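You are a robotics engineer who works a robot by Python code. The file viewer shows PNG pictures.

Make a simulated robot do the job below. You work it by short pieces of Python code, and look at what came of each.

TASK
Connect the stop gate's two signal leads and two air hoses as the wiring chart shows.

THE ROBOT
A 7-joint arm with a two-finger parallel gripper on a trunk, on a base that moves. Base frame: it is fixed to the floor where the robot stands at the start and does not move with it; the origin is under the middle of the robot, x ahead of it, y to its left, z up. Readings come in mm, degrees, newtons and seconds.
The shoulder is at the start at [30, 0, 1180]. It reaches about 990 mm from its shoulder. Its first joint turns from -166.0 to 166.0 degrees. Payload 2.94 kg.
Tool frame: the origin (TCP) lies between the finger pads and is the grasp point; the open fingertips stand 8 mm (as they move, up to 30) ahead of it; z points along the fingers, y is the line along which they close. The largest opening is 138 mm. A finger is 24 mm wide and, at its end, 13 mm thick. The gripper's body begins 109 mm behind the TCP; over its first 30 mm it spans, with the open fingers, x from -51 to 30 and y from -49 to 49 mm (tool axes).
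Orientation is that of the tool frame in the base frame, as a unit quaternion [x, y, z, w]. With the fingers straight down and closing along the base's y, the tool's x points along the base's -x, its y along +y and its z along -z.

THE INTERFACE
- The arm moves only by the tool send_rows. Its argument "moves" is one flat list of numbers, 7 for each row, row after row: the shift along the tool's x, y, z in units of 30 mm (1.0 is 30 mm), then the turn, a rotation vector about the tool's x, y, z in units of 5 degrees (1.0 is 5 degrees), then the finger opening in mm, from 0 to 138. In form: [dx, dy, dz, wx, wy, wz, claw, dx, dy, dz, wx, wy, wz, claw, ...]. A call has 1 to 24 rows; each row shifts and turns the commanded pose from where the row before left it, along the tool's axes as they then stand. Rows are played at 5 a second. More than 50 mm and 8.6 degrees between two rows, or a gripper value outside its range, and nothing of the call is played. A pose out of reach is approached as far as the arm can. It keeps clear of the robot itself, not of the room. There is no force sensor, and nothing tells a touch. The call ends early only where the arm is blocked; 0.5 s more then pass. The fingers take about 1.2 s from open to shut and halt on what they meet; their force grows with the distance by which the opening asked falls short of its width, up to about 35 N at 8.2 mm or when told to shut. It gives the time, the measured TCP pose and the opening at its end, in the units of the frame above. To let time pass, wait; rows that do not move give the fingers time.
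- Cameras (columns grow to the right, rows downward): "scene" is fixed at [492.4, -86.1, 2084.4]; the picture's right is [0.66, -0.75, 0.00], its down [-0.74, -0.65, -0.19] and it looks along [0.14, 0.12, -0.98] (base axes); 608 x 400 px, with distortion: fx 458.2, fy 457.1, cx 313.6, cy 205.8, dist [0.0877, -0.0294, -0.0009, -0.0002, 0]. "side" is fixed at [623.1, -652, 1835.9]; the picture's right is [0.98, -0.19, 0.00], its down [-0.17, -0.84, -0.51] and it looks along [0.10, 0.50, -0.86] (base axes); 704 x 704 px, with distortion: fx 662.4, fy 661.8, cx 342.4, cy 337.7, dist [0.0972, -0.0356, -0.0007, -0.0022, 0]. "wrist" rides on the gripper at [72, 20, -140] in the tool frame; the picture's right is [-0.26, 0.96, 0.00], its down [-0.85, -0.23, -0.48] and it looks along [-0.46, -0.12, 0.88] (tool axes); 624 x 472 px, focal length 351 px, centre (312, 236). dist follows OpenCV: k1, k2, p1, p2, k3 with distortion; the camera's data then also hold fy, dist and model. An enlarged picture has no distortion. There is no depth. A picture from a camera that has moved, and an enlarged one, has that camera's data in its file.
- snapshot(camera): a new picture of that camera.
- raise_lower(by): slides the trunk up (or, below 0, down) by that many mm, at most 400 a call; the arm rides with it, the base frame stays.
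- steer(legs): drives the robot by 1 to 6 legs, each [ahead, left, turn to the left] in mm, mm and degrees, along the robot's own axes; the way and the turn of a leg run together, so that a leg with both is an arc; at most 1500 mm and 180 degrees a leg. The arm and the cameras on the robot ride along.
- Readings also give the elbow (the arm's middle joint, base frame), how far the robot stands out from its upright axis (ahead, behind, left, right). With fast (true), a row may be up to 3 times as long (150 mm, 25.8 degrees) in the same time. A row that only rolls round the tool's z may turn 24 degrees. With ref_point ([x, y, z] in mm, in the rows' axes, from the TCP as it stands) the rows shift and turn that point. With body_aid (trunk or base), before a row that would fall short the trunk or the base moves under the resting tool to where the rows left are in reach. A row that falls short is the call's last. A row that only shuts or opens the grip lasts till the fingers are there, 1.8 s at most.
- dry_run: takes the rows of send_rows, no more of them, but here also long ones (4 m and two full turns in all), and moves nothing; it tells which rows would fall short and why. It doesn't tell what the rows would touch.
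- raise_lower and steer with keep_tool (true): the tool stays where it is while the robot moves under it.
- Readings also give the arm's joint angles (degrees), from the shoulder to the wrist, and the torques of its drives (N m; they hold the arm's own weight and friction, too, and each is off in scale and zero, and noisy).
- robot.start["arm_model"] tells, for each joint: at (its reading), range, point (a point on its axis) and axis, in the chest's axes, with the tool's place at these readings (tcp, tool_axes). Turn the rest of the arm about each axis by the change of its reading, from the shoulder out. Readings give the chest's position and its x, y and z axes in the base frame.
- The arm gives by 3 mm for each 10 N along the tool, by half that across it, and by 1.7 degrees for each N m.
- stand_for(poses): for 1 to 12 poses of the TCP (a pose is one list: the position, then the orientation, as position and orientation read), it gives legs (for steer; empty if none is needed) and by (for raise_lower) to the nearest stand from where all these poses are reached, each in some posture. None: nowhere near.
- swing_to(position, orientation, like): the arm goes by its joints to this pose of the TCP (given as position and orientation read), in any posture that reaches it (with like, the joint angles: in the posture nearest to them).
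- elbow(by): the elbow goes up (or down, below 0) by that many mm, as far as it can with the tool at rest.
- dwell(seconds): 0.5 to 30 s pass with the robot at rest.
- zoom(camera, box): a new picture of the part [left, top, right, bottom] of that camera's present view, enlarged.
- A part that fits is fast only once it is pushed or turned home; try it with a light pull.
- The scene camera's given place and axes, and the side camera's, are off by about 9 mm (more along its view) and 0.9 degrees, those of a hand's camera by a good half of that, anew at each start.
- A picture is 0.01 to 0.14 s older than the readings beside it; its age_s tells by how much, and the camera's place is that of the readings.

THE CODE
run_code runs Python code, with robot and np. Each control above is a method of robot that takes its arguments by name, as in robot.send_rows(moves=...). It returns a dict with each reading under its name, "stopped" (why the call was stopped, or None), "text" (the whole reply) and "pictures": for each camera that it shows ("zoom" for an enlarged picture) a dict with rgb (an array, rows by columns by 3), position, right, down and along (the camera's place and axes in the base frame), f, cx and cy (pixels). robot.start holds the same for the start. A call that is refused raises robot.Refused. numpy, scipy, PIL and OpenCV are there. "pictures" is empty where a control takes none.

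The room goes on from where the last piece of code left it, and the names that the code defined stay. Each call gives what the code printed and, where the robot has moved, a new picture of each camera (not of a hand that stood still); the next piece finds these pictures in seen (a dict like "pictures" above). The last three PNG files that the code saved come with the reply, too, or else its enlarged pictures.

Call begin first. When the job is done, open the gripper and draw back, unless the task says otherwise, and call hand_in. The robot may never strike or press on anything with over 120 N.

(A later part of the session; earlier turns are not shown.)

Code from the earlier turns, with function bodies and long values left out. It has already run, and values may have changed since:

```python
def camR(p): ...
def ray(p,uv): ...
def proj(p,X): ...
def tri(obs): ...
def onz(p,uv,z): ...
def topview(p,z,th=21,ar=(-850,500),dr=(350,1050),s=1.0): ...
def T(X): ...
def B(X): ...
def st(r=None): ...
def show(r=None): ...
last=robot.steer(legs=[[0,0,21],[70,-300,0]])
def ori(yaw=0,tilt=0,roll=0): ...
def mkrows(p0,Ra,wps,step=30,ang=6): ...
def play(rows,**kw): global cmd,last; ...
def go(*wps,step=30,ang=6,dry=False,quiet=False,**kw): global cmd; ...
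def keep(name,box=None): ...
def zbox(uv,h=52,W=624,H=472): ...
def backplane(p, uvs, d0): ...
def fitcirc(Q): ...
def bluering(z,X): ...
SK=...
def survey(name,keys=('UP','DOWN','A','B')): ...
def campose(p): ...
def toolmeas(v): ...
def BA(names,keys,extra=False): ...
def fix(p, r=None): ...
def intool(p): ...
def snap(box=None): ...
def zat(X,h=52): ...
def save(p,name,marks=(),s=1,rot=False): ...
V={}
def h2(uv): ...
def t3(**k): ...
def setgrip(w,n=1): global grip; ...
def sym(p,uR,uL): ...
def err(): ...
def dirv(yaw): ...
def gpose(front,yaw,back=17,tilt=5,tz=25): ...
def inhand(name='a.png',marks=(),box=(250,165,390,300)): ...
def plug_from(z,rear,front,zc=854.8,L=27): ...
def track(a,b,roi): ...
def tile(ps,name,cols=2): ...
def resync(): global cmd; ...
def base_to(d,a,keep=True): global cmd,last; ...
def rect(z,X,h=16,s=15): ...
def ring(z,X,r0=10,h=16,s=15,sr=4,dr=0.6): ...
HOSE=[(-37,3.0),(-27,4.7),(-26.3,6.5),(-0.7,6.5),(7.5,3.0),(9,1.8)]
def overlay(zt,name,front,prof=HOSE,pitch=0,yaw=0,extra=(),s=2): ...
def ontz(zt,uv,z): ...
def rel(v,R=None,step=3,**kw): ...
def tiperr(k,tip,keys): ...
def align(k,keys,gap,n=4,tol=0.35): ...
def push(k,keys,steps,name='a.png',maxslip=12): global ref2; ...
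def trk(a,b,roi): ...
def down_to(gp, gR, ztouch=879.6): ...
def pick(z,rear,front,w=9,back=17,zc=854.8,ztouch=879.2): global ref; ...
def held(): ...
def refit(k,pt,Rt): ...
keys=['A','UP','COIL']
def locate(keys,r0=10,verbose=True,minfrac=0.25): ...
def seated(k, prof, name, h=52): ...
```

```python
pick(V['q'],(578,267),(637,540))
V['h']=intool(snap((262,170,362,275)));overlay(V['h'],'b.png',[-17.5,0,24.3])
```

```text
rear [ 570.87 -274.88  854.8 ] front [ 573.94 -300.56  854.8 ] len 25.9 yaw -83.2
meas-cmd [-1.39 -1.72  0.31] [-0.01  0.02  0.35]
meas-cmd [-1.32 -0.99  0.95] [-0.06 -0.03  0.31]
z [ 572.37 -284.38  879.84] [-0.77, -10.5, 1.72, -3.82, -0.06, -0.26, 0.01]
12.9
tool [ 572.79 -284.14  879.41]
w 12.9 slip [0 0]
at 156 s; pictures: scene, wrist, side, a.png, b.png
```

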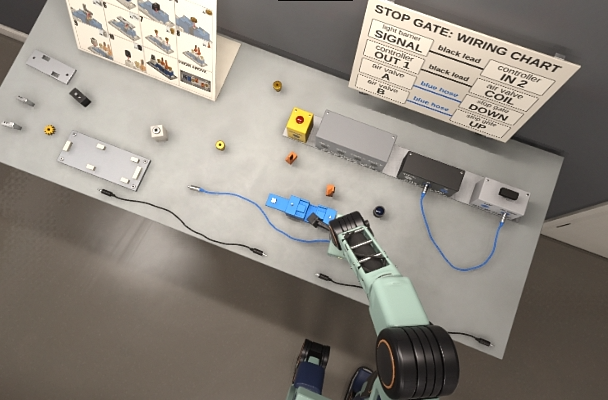

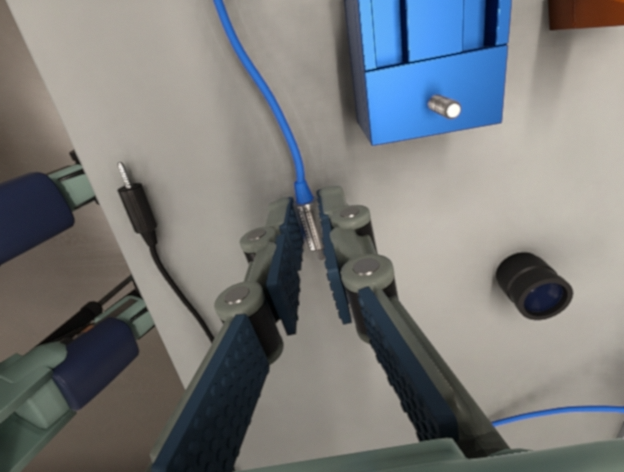

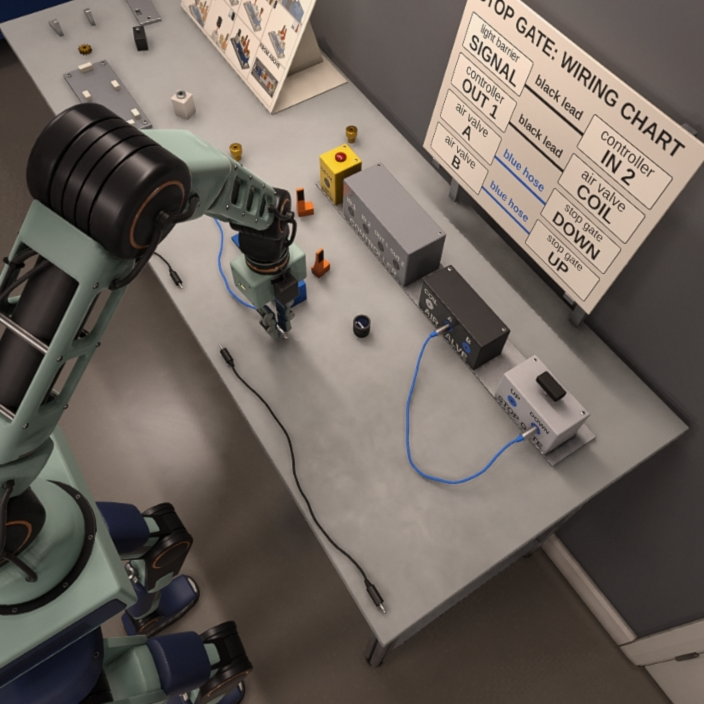

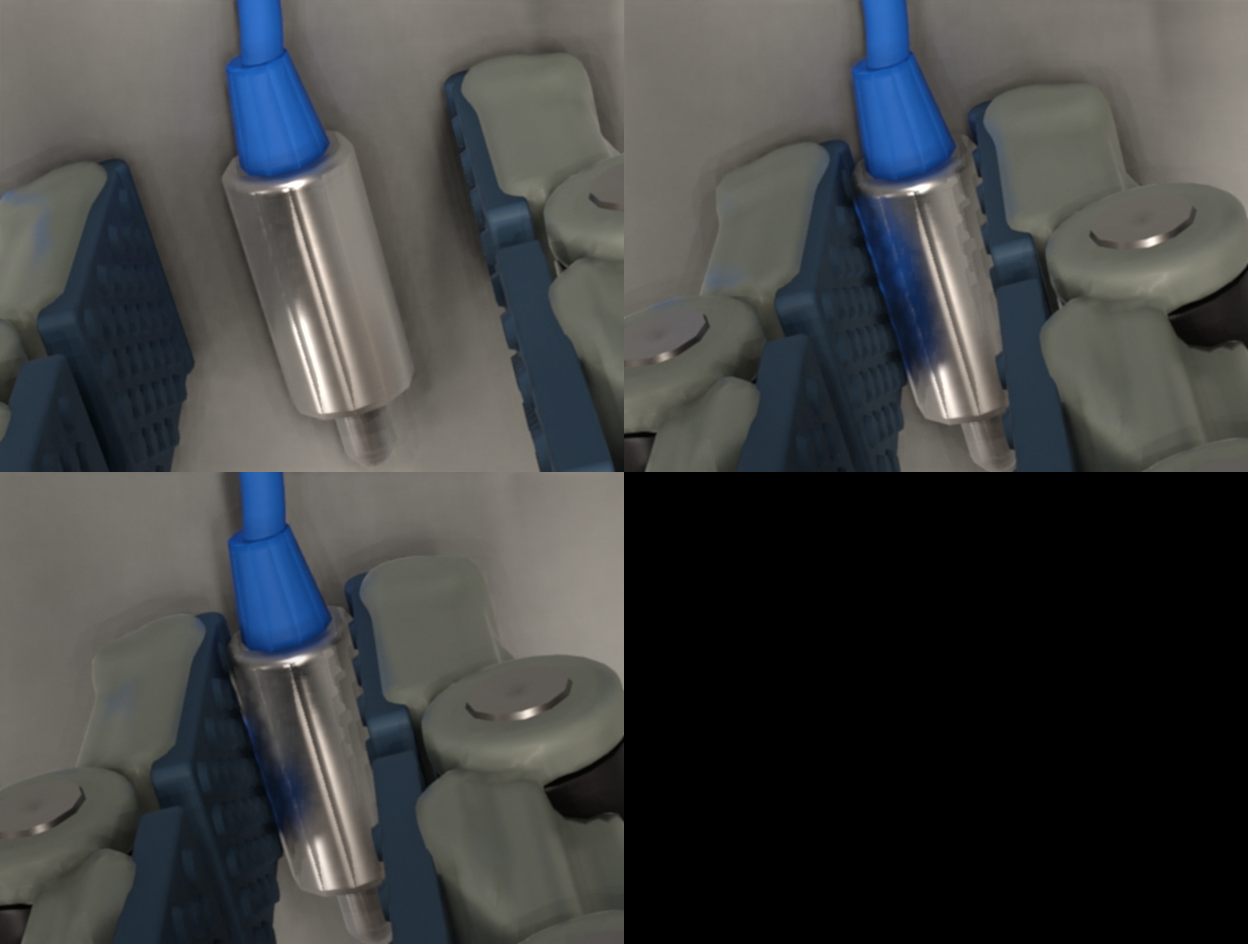

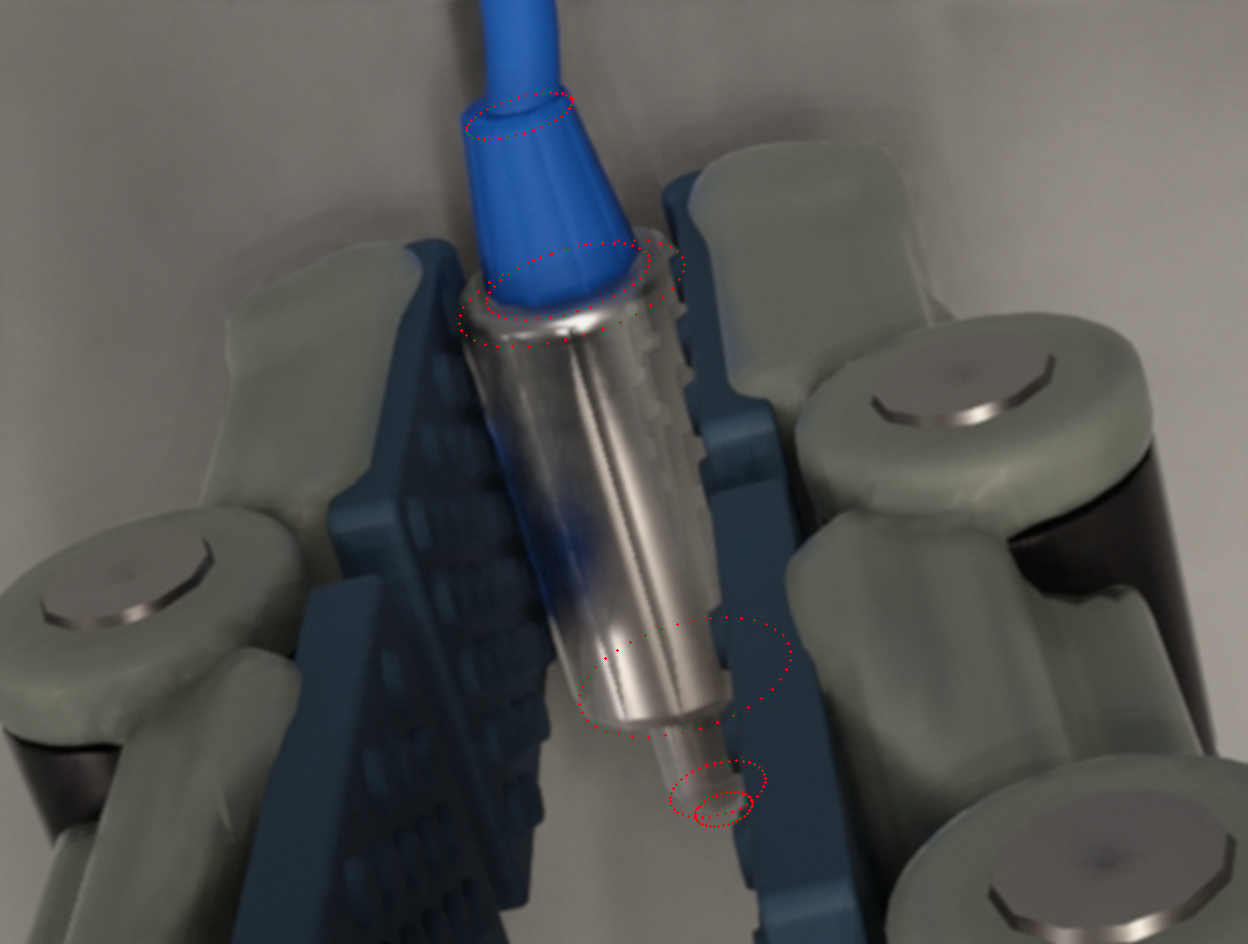

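```python
go(([555,-340,922],ori(-90,0)),([540,-520,922],ori(-90,0)),step=14);held()
if last['gripper_width']>11.5: go(([535,-760,930],ori(-90,0)),step=14);held()
```

```text
t 160.0 tcp [ 538.63 -520.82  923.1 ] x [-0.01  1.    0.  ] z [-0.  0. -1.] w 12.9 J [23.4, 28.1, 19.1, 124.5, -17.5, 29.8, 98.5] base [ 122.8  -475.92] 20.8 trunk [-400.0, 54.0] stop None
w 12.9 boot shift px [0 0]
t 164.1 tcp [ 534.24 -760.79  929.1 ] x [-0.01  1.    0.  ] z [-0.  0. -1.] w 12.9 J [51.4, 36.4, 18.7, 106.7, -17.0, 39.8, 66.8] base [ 122.8  -475.92] 20.8 trunk [-400.0, 54.0] stop None
w 12.9 boot shift px [0 0]
at 164 s; pictures: scene, wrist, side, 479_zoom.png, 481_zoom.png
```

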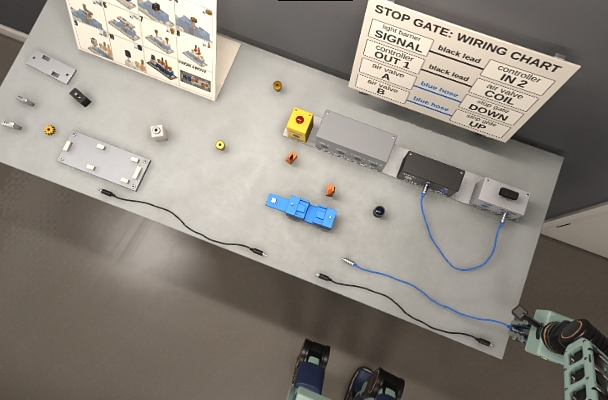

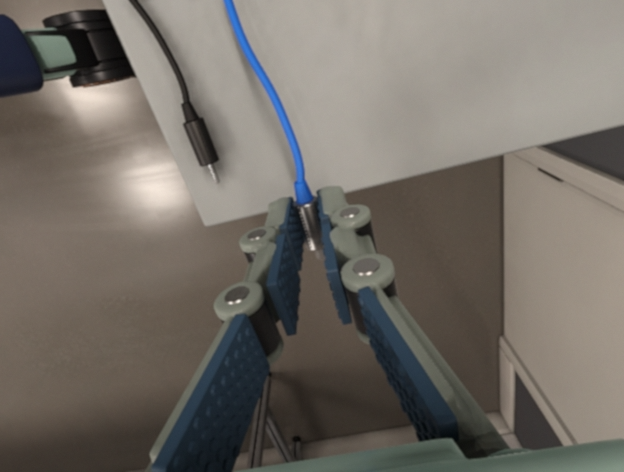

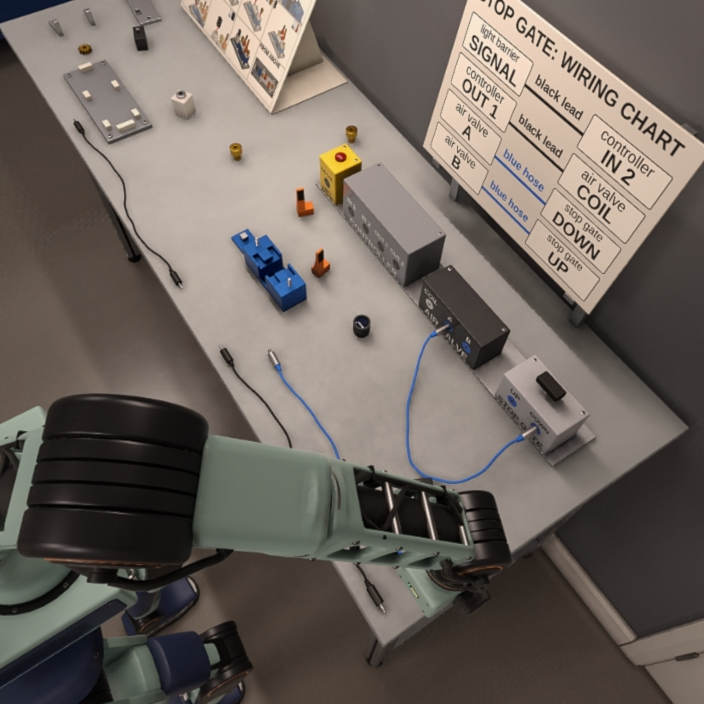

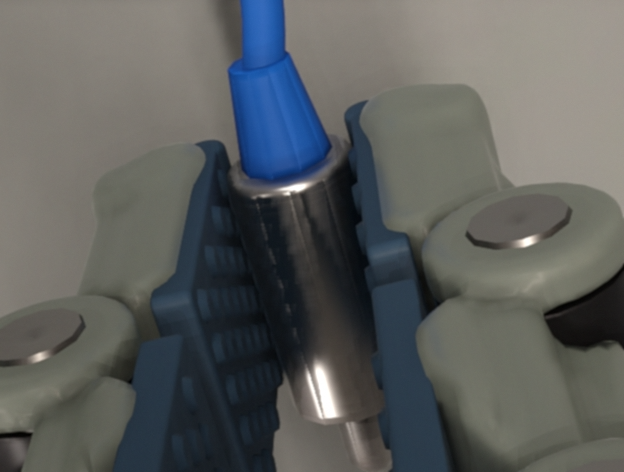

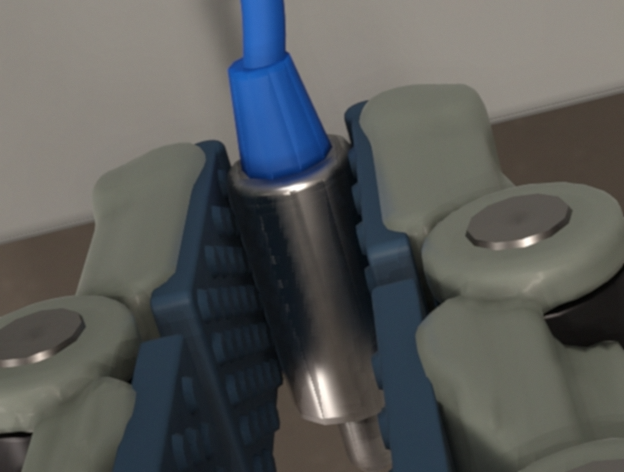

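```python
go(([600,-725,970],ori(-55,0)),([680,-650,970],ori(-15,0)),([735,-606,945],ori(0.1,0)),([745,-604,919.5],ori(0.1,0)),step=12,ang=5);held()
tip=[-25.9,-0.2,24.5];keys=['UP','DOWN','B']
e,_=tiperr('UP',tip,keys)
```

```text
t 170.3 tcp [ 744.08 -603.11  916.5 ] x [-1. -0. -0.] z [ 0. -0. -1.] w 12.9 J [33.8, 58.4, 38.0, 74.8, -37.6, 59.2, 9.7] base [ 122.8  -475.92] 20.8 trunk [-400.0, 54.0] stop None
w 12.9 boot shift px [ 1 -1]
   UP [ 0.    0.6  -0.18] 10.031 0.028 0.56
   DOWN [ 0.    1.44 -0.73] 9.996 0.126 0.29
   B [ 0.    0.82 -0.23] 10.222 0.027 0.98
tcp [ 743.41 -603.97  916.11] cmd [ 745.  -604.   919.5] socket-tip [38.75  0.1   2.36]
at 170 s; pictures: scene, wrist, side, 487_zoom.png, 488_zoom.png, 489_zoom.png
```

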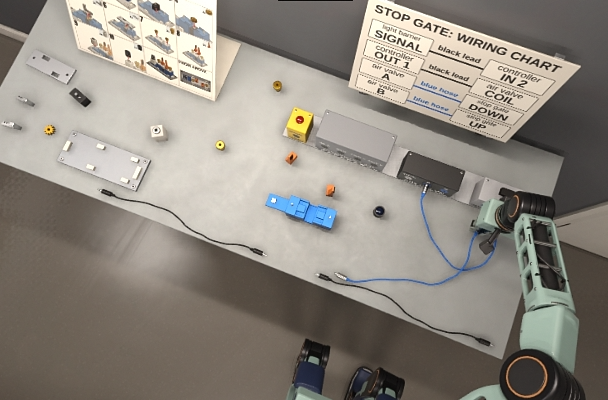

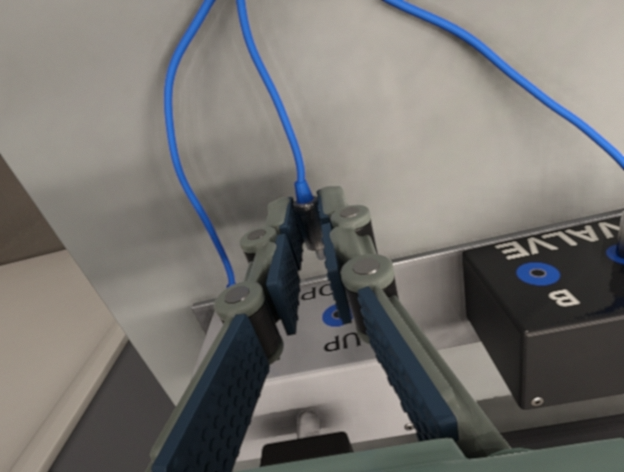

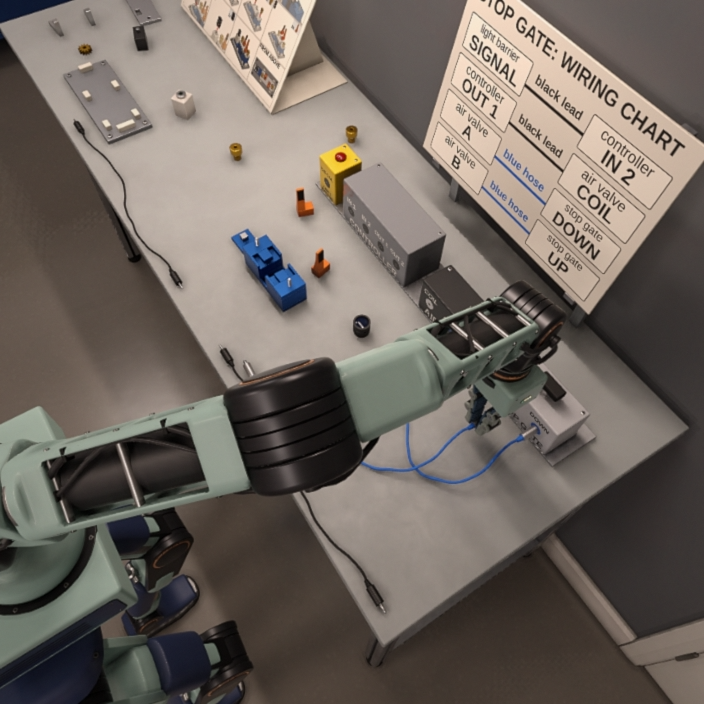

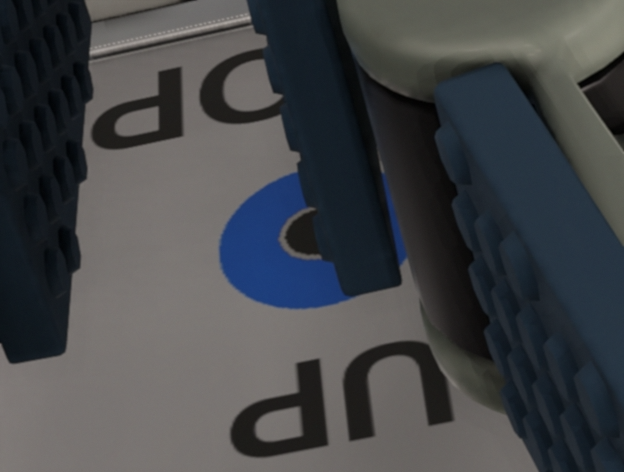

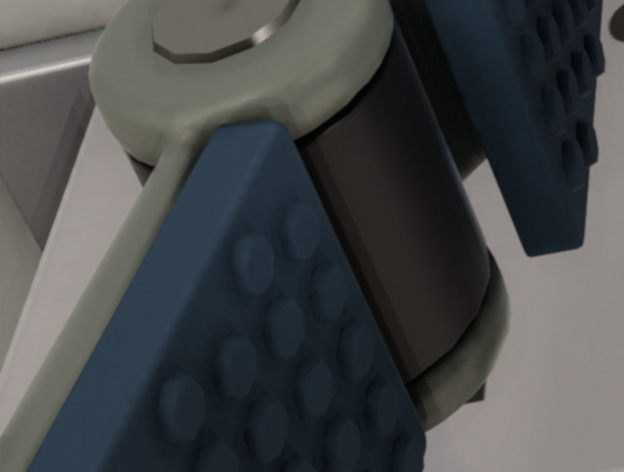

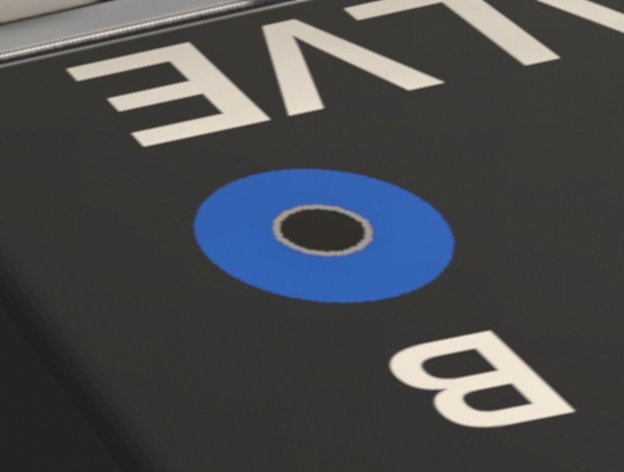

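```python
keys=['UP','B']
rel(e-[10,0,0],step=8)
e,s_=align('UP',keys,2,n=3,tol=0.5)
z=intool(snap((275,200,365,290)));overlay(z,'a.png',[-17.0,-0.2,24.5],extra=[(s_,10),(s_,3.4)])
```

```text
UP [ 0.   -0.01 -0.24] 10.081 0.025 0.49
   B [ 0.    0.56 -0.36] 10.249 0.028 0.93
tcp [ 773.05 -604.14  918.52] cmd [ 773.75 -603.9   921.86] socket-tip [ 9.13  0.28 -0.03]
   UP [ 0.   -0.18 -1.79] 10.132 0.026 0.49
   B [ 0.    1.03 -1.73] 10.309 0.034 0.98
tcp [ 779.69 -603.76  919.72] cmd [ 780.17 -603.64  921.83] socket-tip [ 2.46 -0.13 -1.26]
   UP [ 0.   -0.23 -0.48] 10.083 0.024 0.48
   B [ 0.    0.17 -0.33] 10.226 0.03 0.98
tcp [ 779.7  -603.67  918.39] cmd [ 780.59 -603.76  920.69] socket-tip [ 2.43 -0.23  0.05]
at 173 s; pictures: scene, wrist, side, a.png
```

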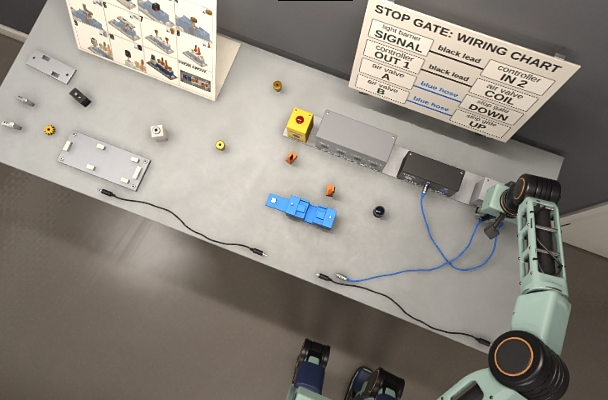

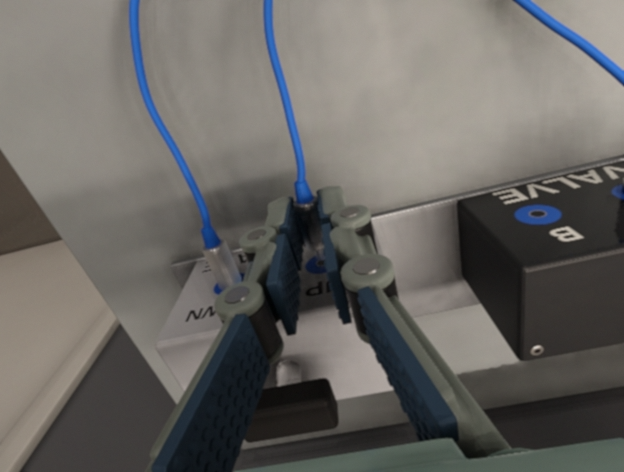

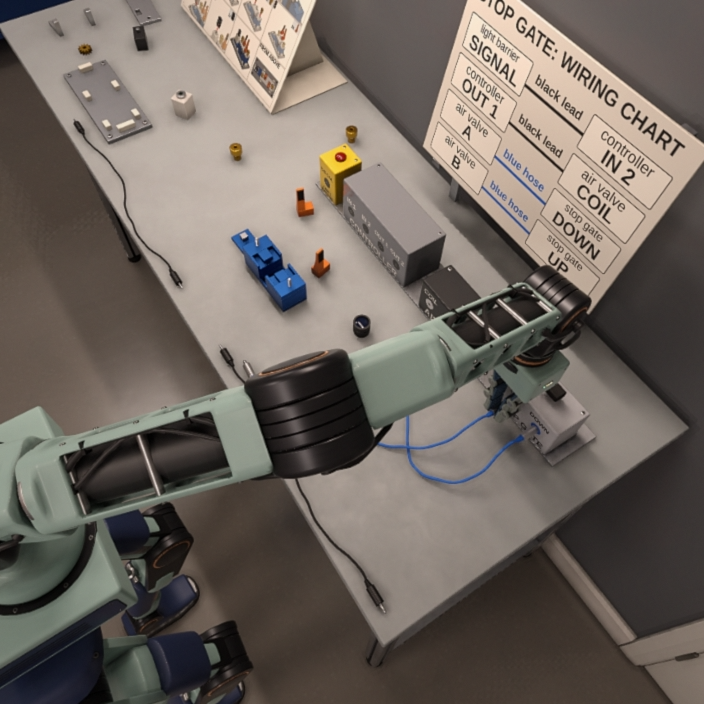

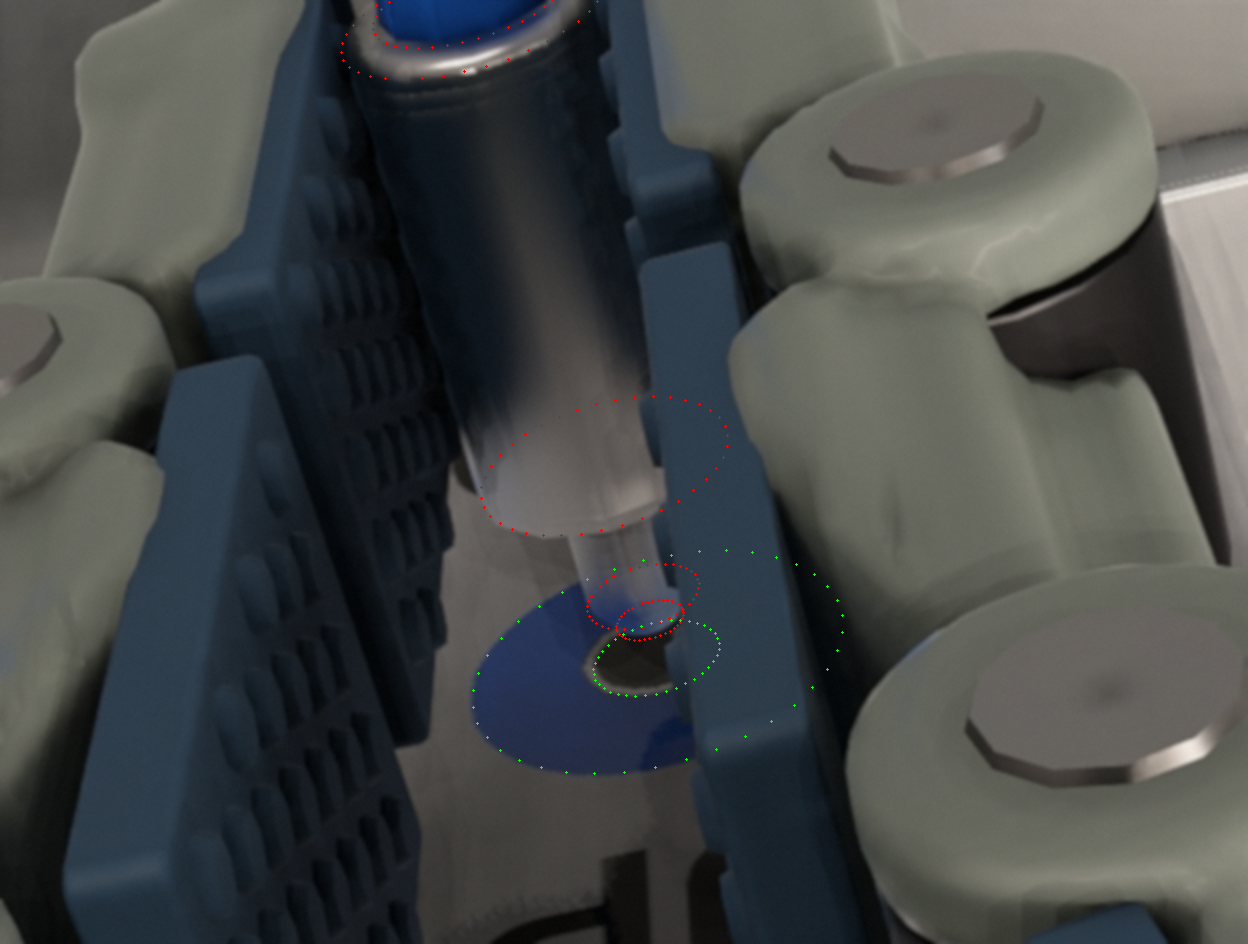

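```python
push('UP',keys,[2.5,2,2,2],name='b.png')
e,_=tiperr('UP',tip,keys)
if e[0]<-2.3:
    print(setgrip(6,2));push('UP',keys,[2,2,2,2,2,2],maxslip=5)
```

```text
cmd [ 783.09 -603.76  920.69] tcp [ 781.43 -603.78  918.67] socket-tip [ 0.71 -0.1  -0.22] slip px [0 0] w 12.9 tq [-0.66, -14.63, 4.37, -5.5, 0.02, 0.02, 0.04]
cmd [ 785.09 -603.76  920.69] tcp [ 783.1  -603.46  918.8 ] socket-tip [-0.97 -0.44 -0.36] slip px [0 0] w 12.9 tq [-0.44, -14.68, 4.49, -5.54, 0.04, 0.02, -0.03]
cmd [ 787.09 -603.76  920.69] tcp [ 784.68 -603.71  917.88] socket-tip [-2.48 -0.14  0.63] slip px [1 2] w 13.2 tq [-1.78, -15.92, 5.26, -6.24, 0.24, -0.6, 0.03]
cmd [ 789.09 -603.76  920.69] tcp [ 786.86 -603.77  917.68] socket-tip [-4.57 -0.1   0.92] slip px [0 2] w 12.9 tq [-2.26, -16.11, 5.58, -7.23, 0.14, -1.26, -0.06]
   UP [ 0.    1.09 -0.94] 9.998 0.032 0.34
   B [ 0.    2.4  -1.14] 10.306 0.041 0.99
tcp [ 786.86 -603.77  917.68] cmd [ 789.09 -603.76  920.69] socket-tip [-4.57 -0.1   0.92]
12.9
cmd [ 791.09 -603.76  920.69] tcp [ 787.42 -603.72  918.  ] socket-tip [-4.91 -0.07  0.84] slip px [0 0] w 12.9 tq [-2.25, -16.26, 5.6, -7.43, 0.13, -1.57, -0.07]
cmd [ 793.09 -603.76  920.69] tcp [ 788.31 -603.89  917.96] socket-tip [-5.72  0.04  0.95] slip px [0 0] w 12.9 tq [-1.75, -16.95, 5.8, -8.36, -0.44, -2.27, -0.03]
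cmd [ 795.09 -603.76  920.69] tcp [ 789.1  -604.01  918.14] socket-tip [-6.48  0.14  0.81] slip px [0 0] w 12.9 tq [-2.42, -16.48, 5.69, -8.68, -0.5, -2.81, 0.0]
cmd [ 797.09 -603.76  920.69] tcp [ 791.27 -604.07  918.2 ] socket-tip [-8.82  0.25  0.57] slip px [0 1] w 12.9 tq [-0.98, -17.2, 5.41, -8.24, -0.53, -2.06, 0.02]
cmd [ 799.09 -603.76  920.69] tcp [ 792.9  -603.97  917.88] socket-tip [-10.37   0.13   0.97] slip px [-1 -1] w 12.9 tq [-2.14, -17.24, 5.51, -8.96, -0.5, -2.76, -0.04]
cmd [ 801.09 -603.76  920.69] tcp [ 793.06 -604.11  917.91] socket-tip [-10.44   0.18   1.04] slip px [-1 -1] w 12.9 tq [-2.04, -17.56, 5.8, -9.83, -0.9, -3.62, -0.02]
at 181 s; pictures: scene, wrist, side, b.png, a.png
```

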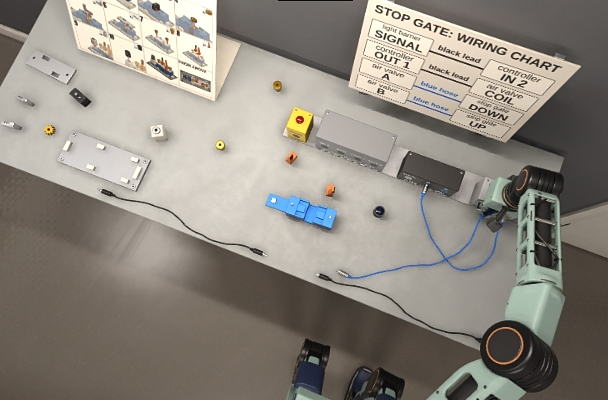

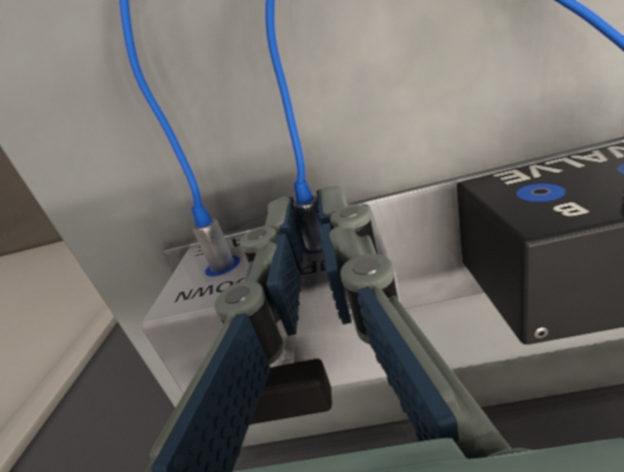

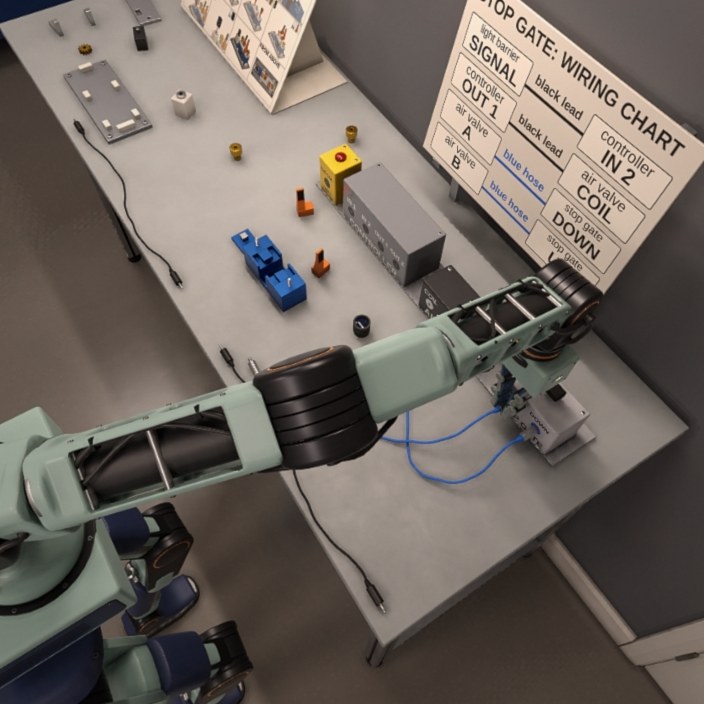

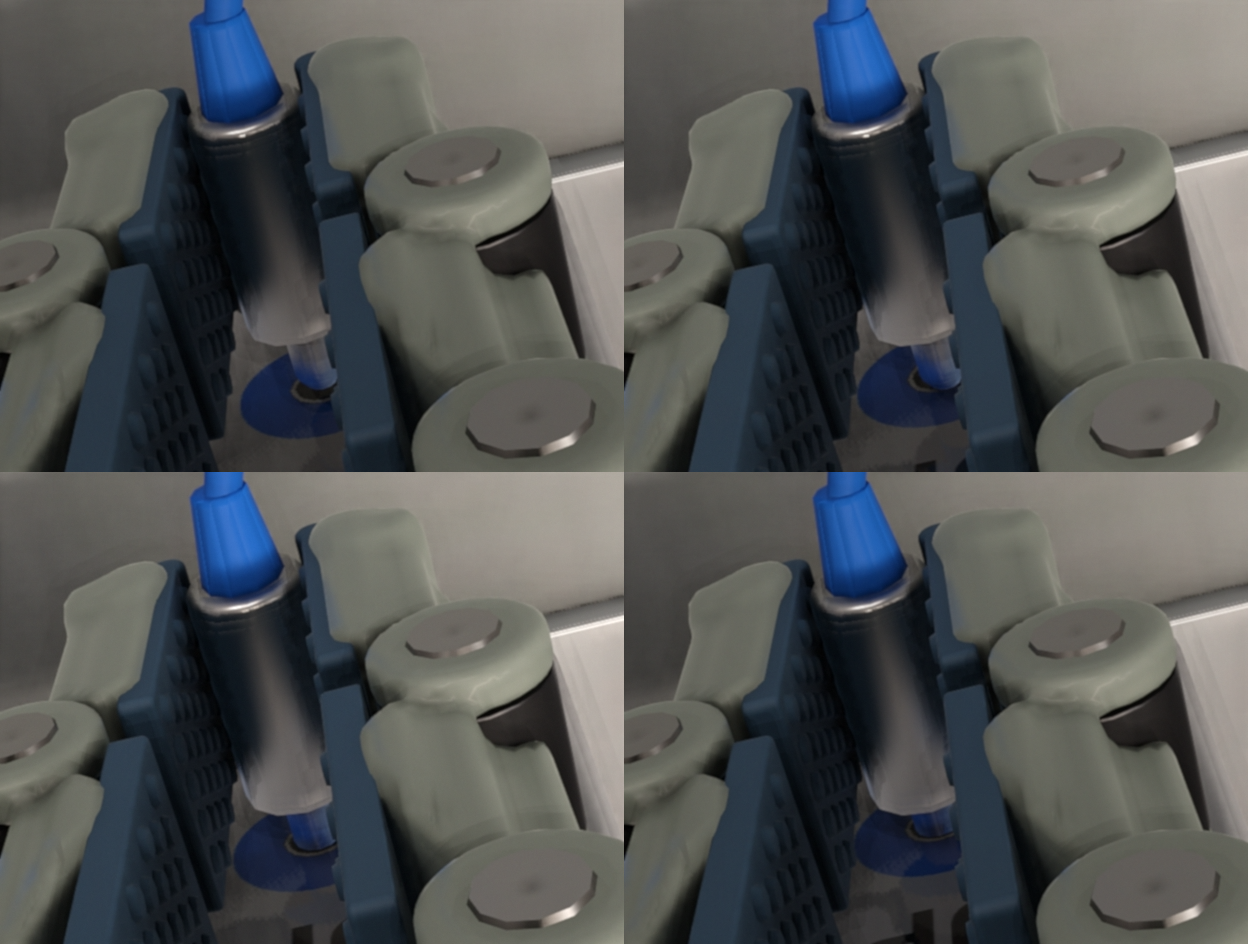

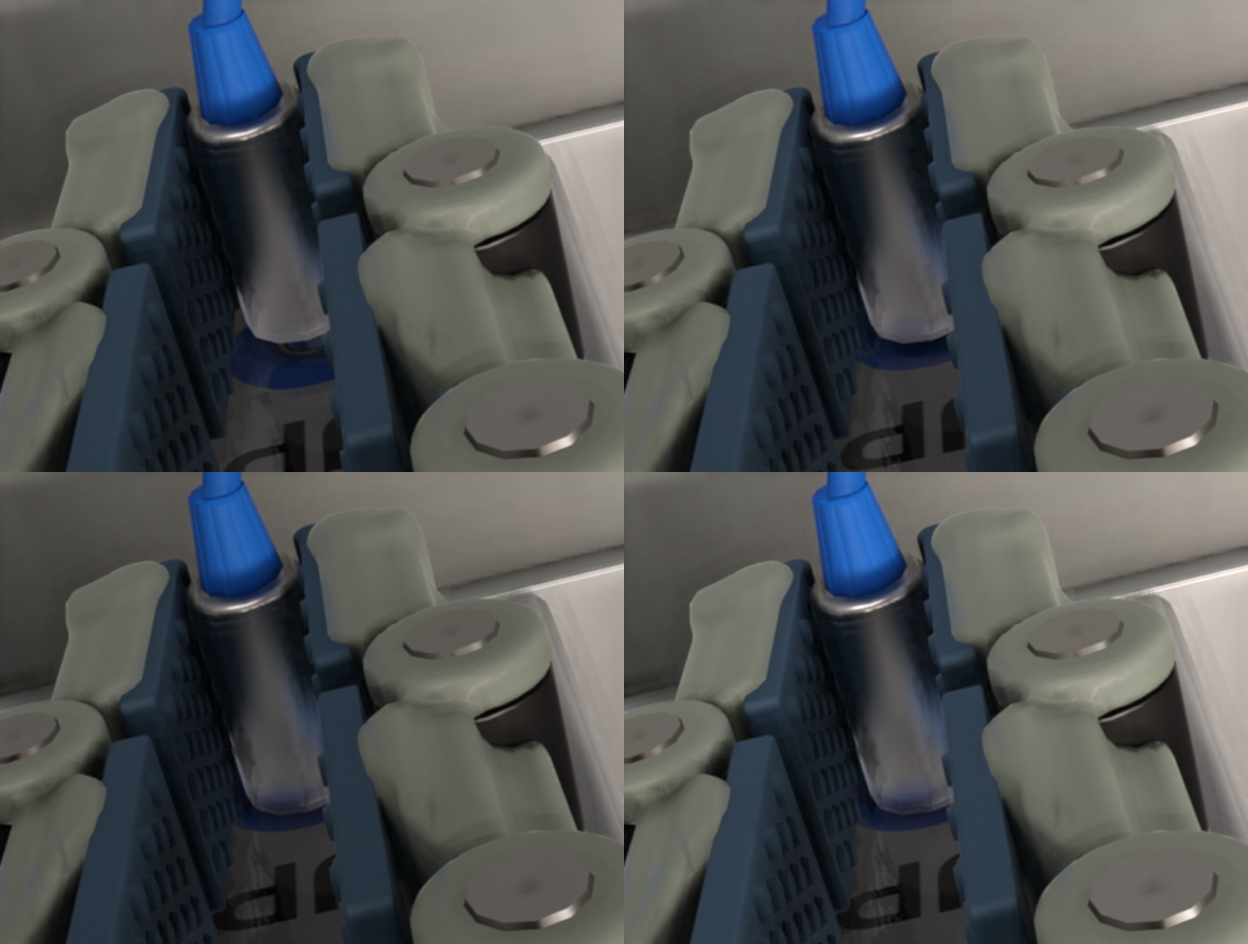

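```python
push('UP',keys,[-7.5,-3,3],maxslip=30,name='b.png')
setgrip(26,2)
rel([-6,0,0]);rel([-10,0,60],step=12);setgrip(34)
go(([700,-520,1000],ori(20,0)),([505,-310,960],ori(100,0)),([505,-310,925],ori(100,0)))
V['q']=snap((220,120,410,290));save(V['q'],'a.png',s=2)
```

```text
cmd [ 793.59 -603.76  920.69] tcp [ 792.71 -603.89  917.6 ] socket-tip [-10.54   0.07   0.87] slip px [0 0] w 12.9 tq [0.81, -16.27, 4.57, -5.77, 0.01, 0.21, 0.04]
cmd [ 790.59 -603.76  920.69] tcp [ 792.33 -604.07  917.67] socket-tip [-10.28   0.25   0.69] slip px [0 0] w 12.9 tq [1.49, -15.42, 3.91, -3.9, 0.42, 1.75, 0.04]
cmd [ 793.59 -603.76  920.69] tcp [ 792.47 -604.08  918.  ] socket-tip [-10.28   0.26   0.5 ] slip px [0 0] w 12.9 tq [-0.16, -16.06, 4.18, -6.02, -0.06, 0.07, -0.03]
t 191.8 tcp [ 502.16 -309.73  922.2 ] x [ 0.17 -0.98  0.  ] z [-0. -0. -1.] w 33.6 J [23.8, 44.4, 59.6, 124.6, -57.1, 46.0, -25.9] base [ 122.8  -475.92] 20.8 trunk [-400.0, 54.0] stop None
at 192 s; pictures: scene, wrist, side, b.png, a.png
```

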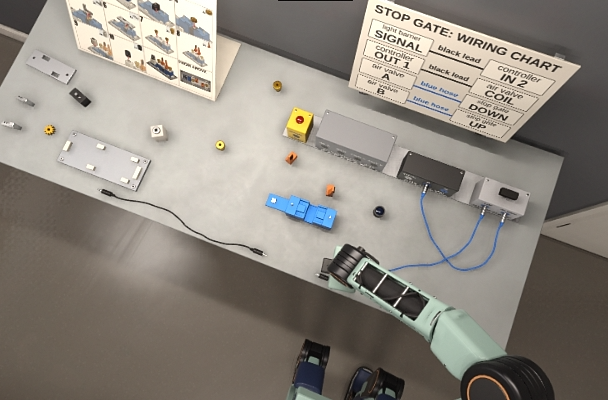

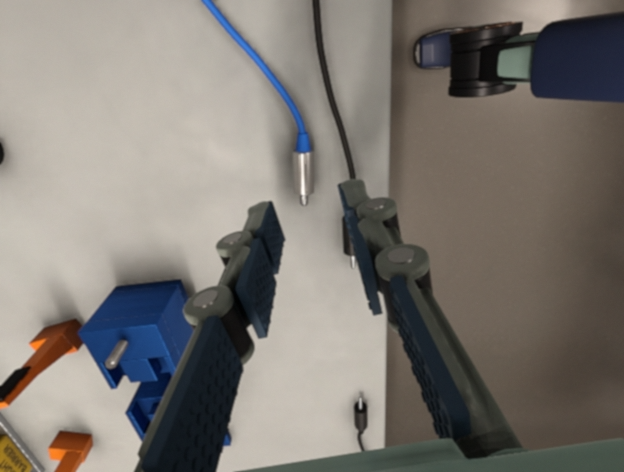

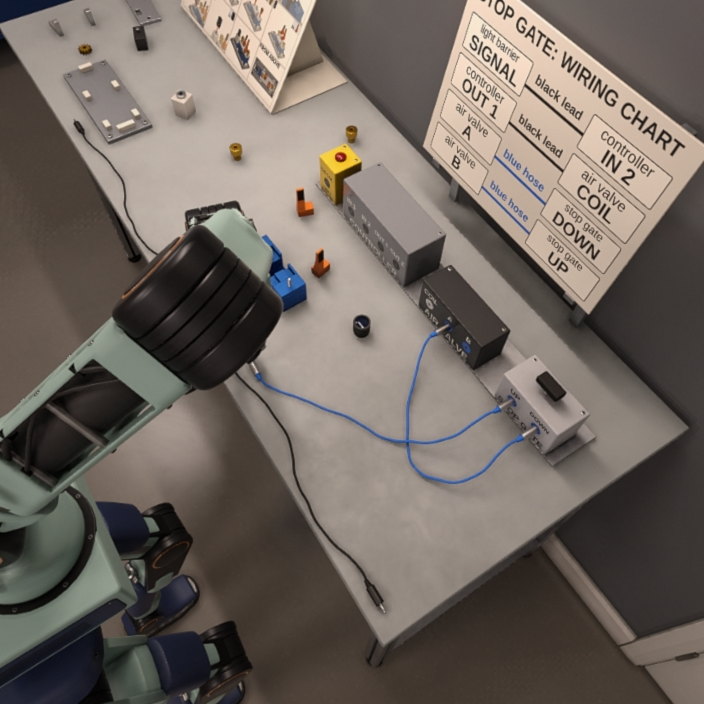

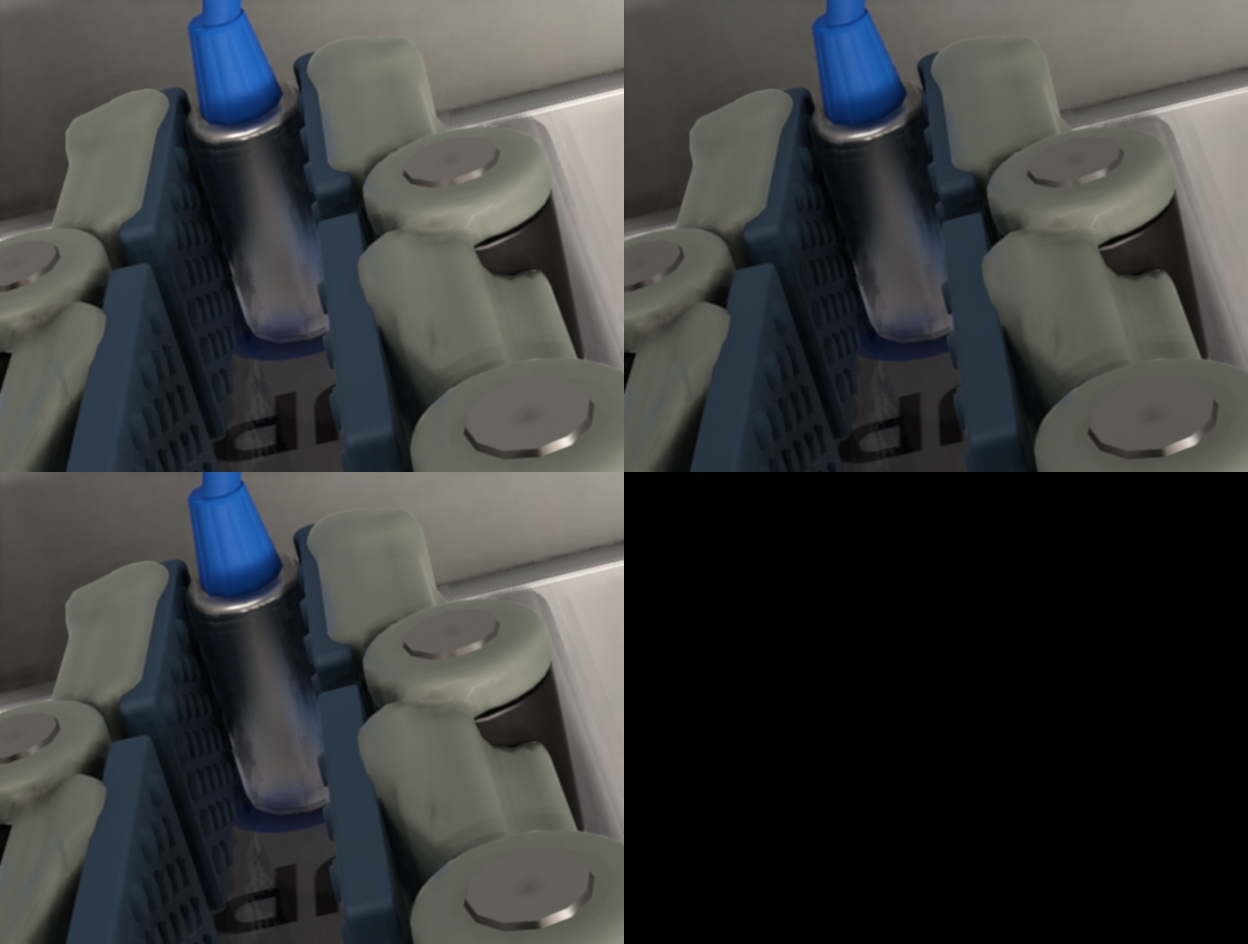

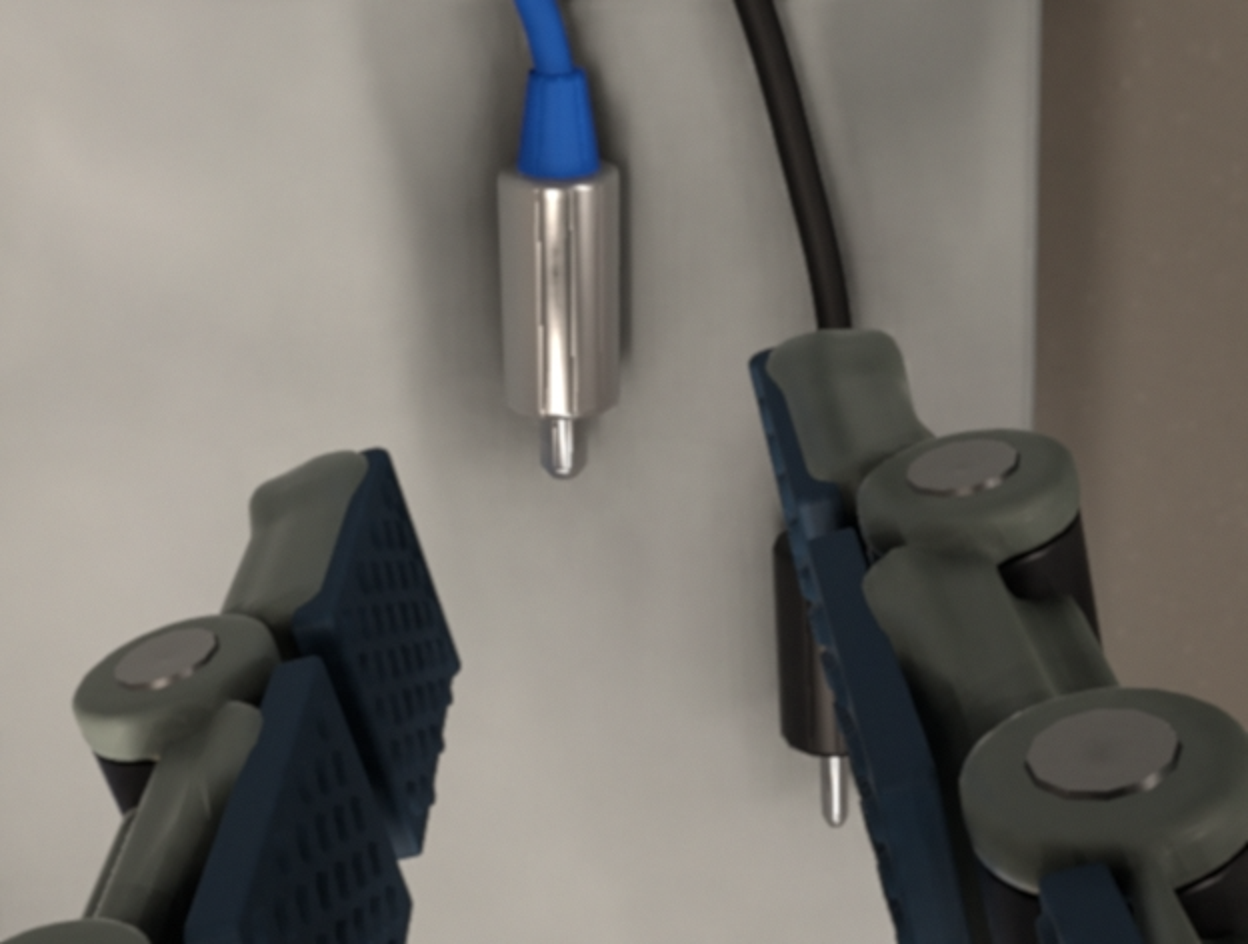

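```python
z=V['q'];fr,yw=plug_from(z,(559,172),(562,398))
gp,gR=gpose(fr,yw,tilt=0)
for uv in [(775,60),(800,160),(822,260),(833,320)]:
    X=onz(z,h2(uv),851);print(gR.T@(X-gp))
setgrip(20)
go((gp+[1,0,22],gR))
V['q']=snap((250,150,380,270));save(V['q'],'a.png',s=2)
```

```text
rear [ 504.4  -333.84  854.8 ] front [ 506.53 -308.44  854.8 ] len 25.5 yaw 85.2
[19.25 22.84 28.8 ]
[ 8.69 25.96 28.8 ]
[-2.4  28.89 28.8 ]
[-9.32 30.48 28.8 ]
t 193.3 tcp [ 504.   -325.86  899.7 ] x [-0.08 -1.    0.  ] z [ 0.  0. -1.] w 19.6 J [21.6, 43.8, 53.1, 125.9, -58.4, 40.5, -12.0] base [ 122.8  -475.92] 20.8 trunk [-400.0, 54.0] stop None
at 193 s; pictures: scene, wrist, side, a.png
```

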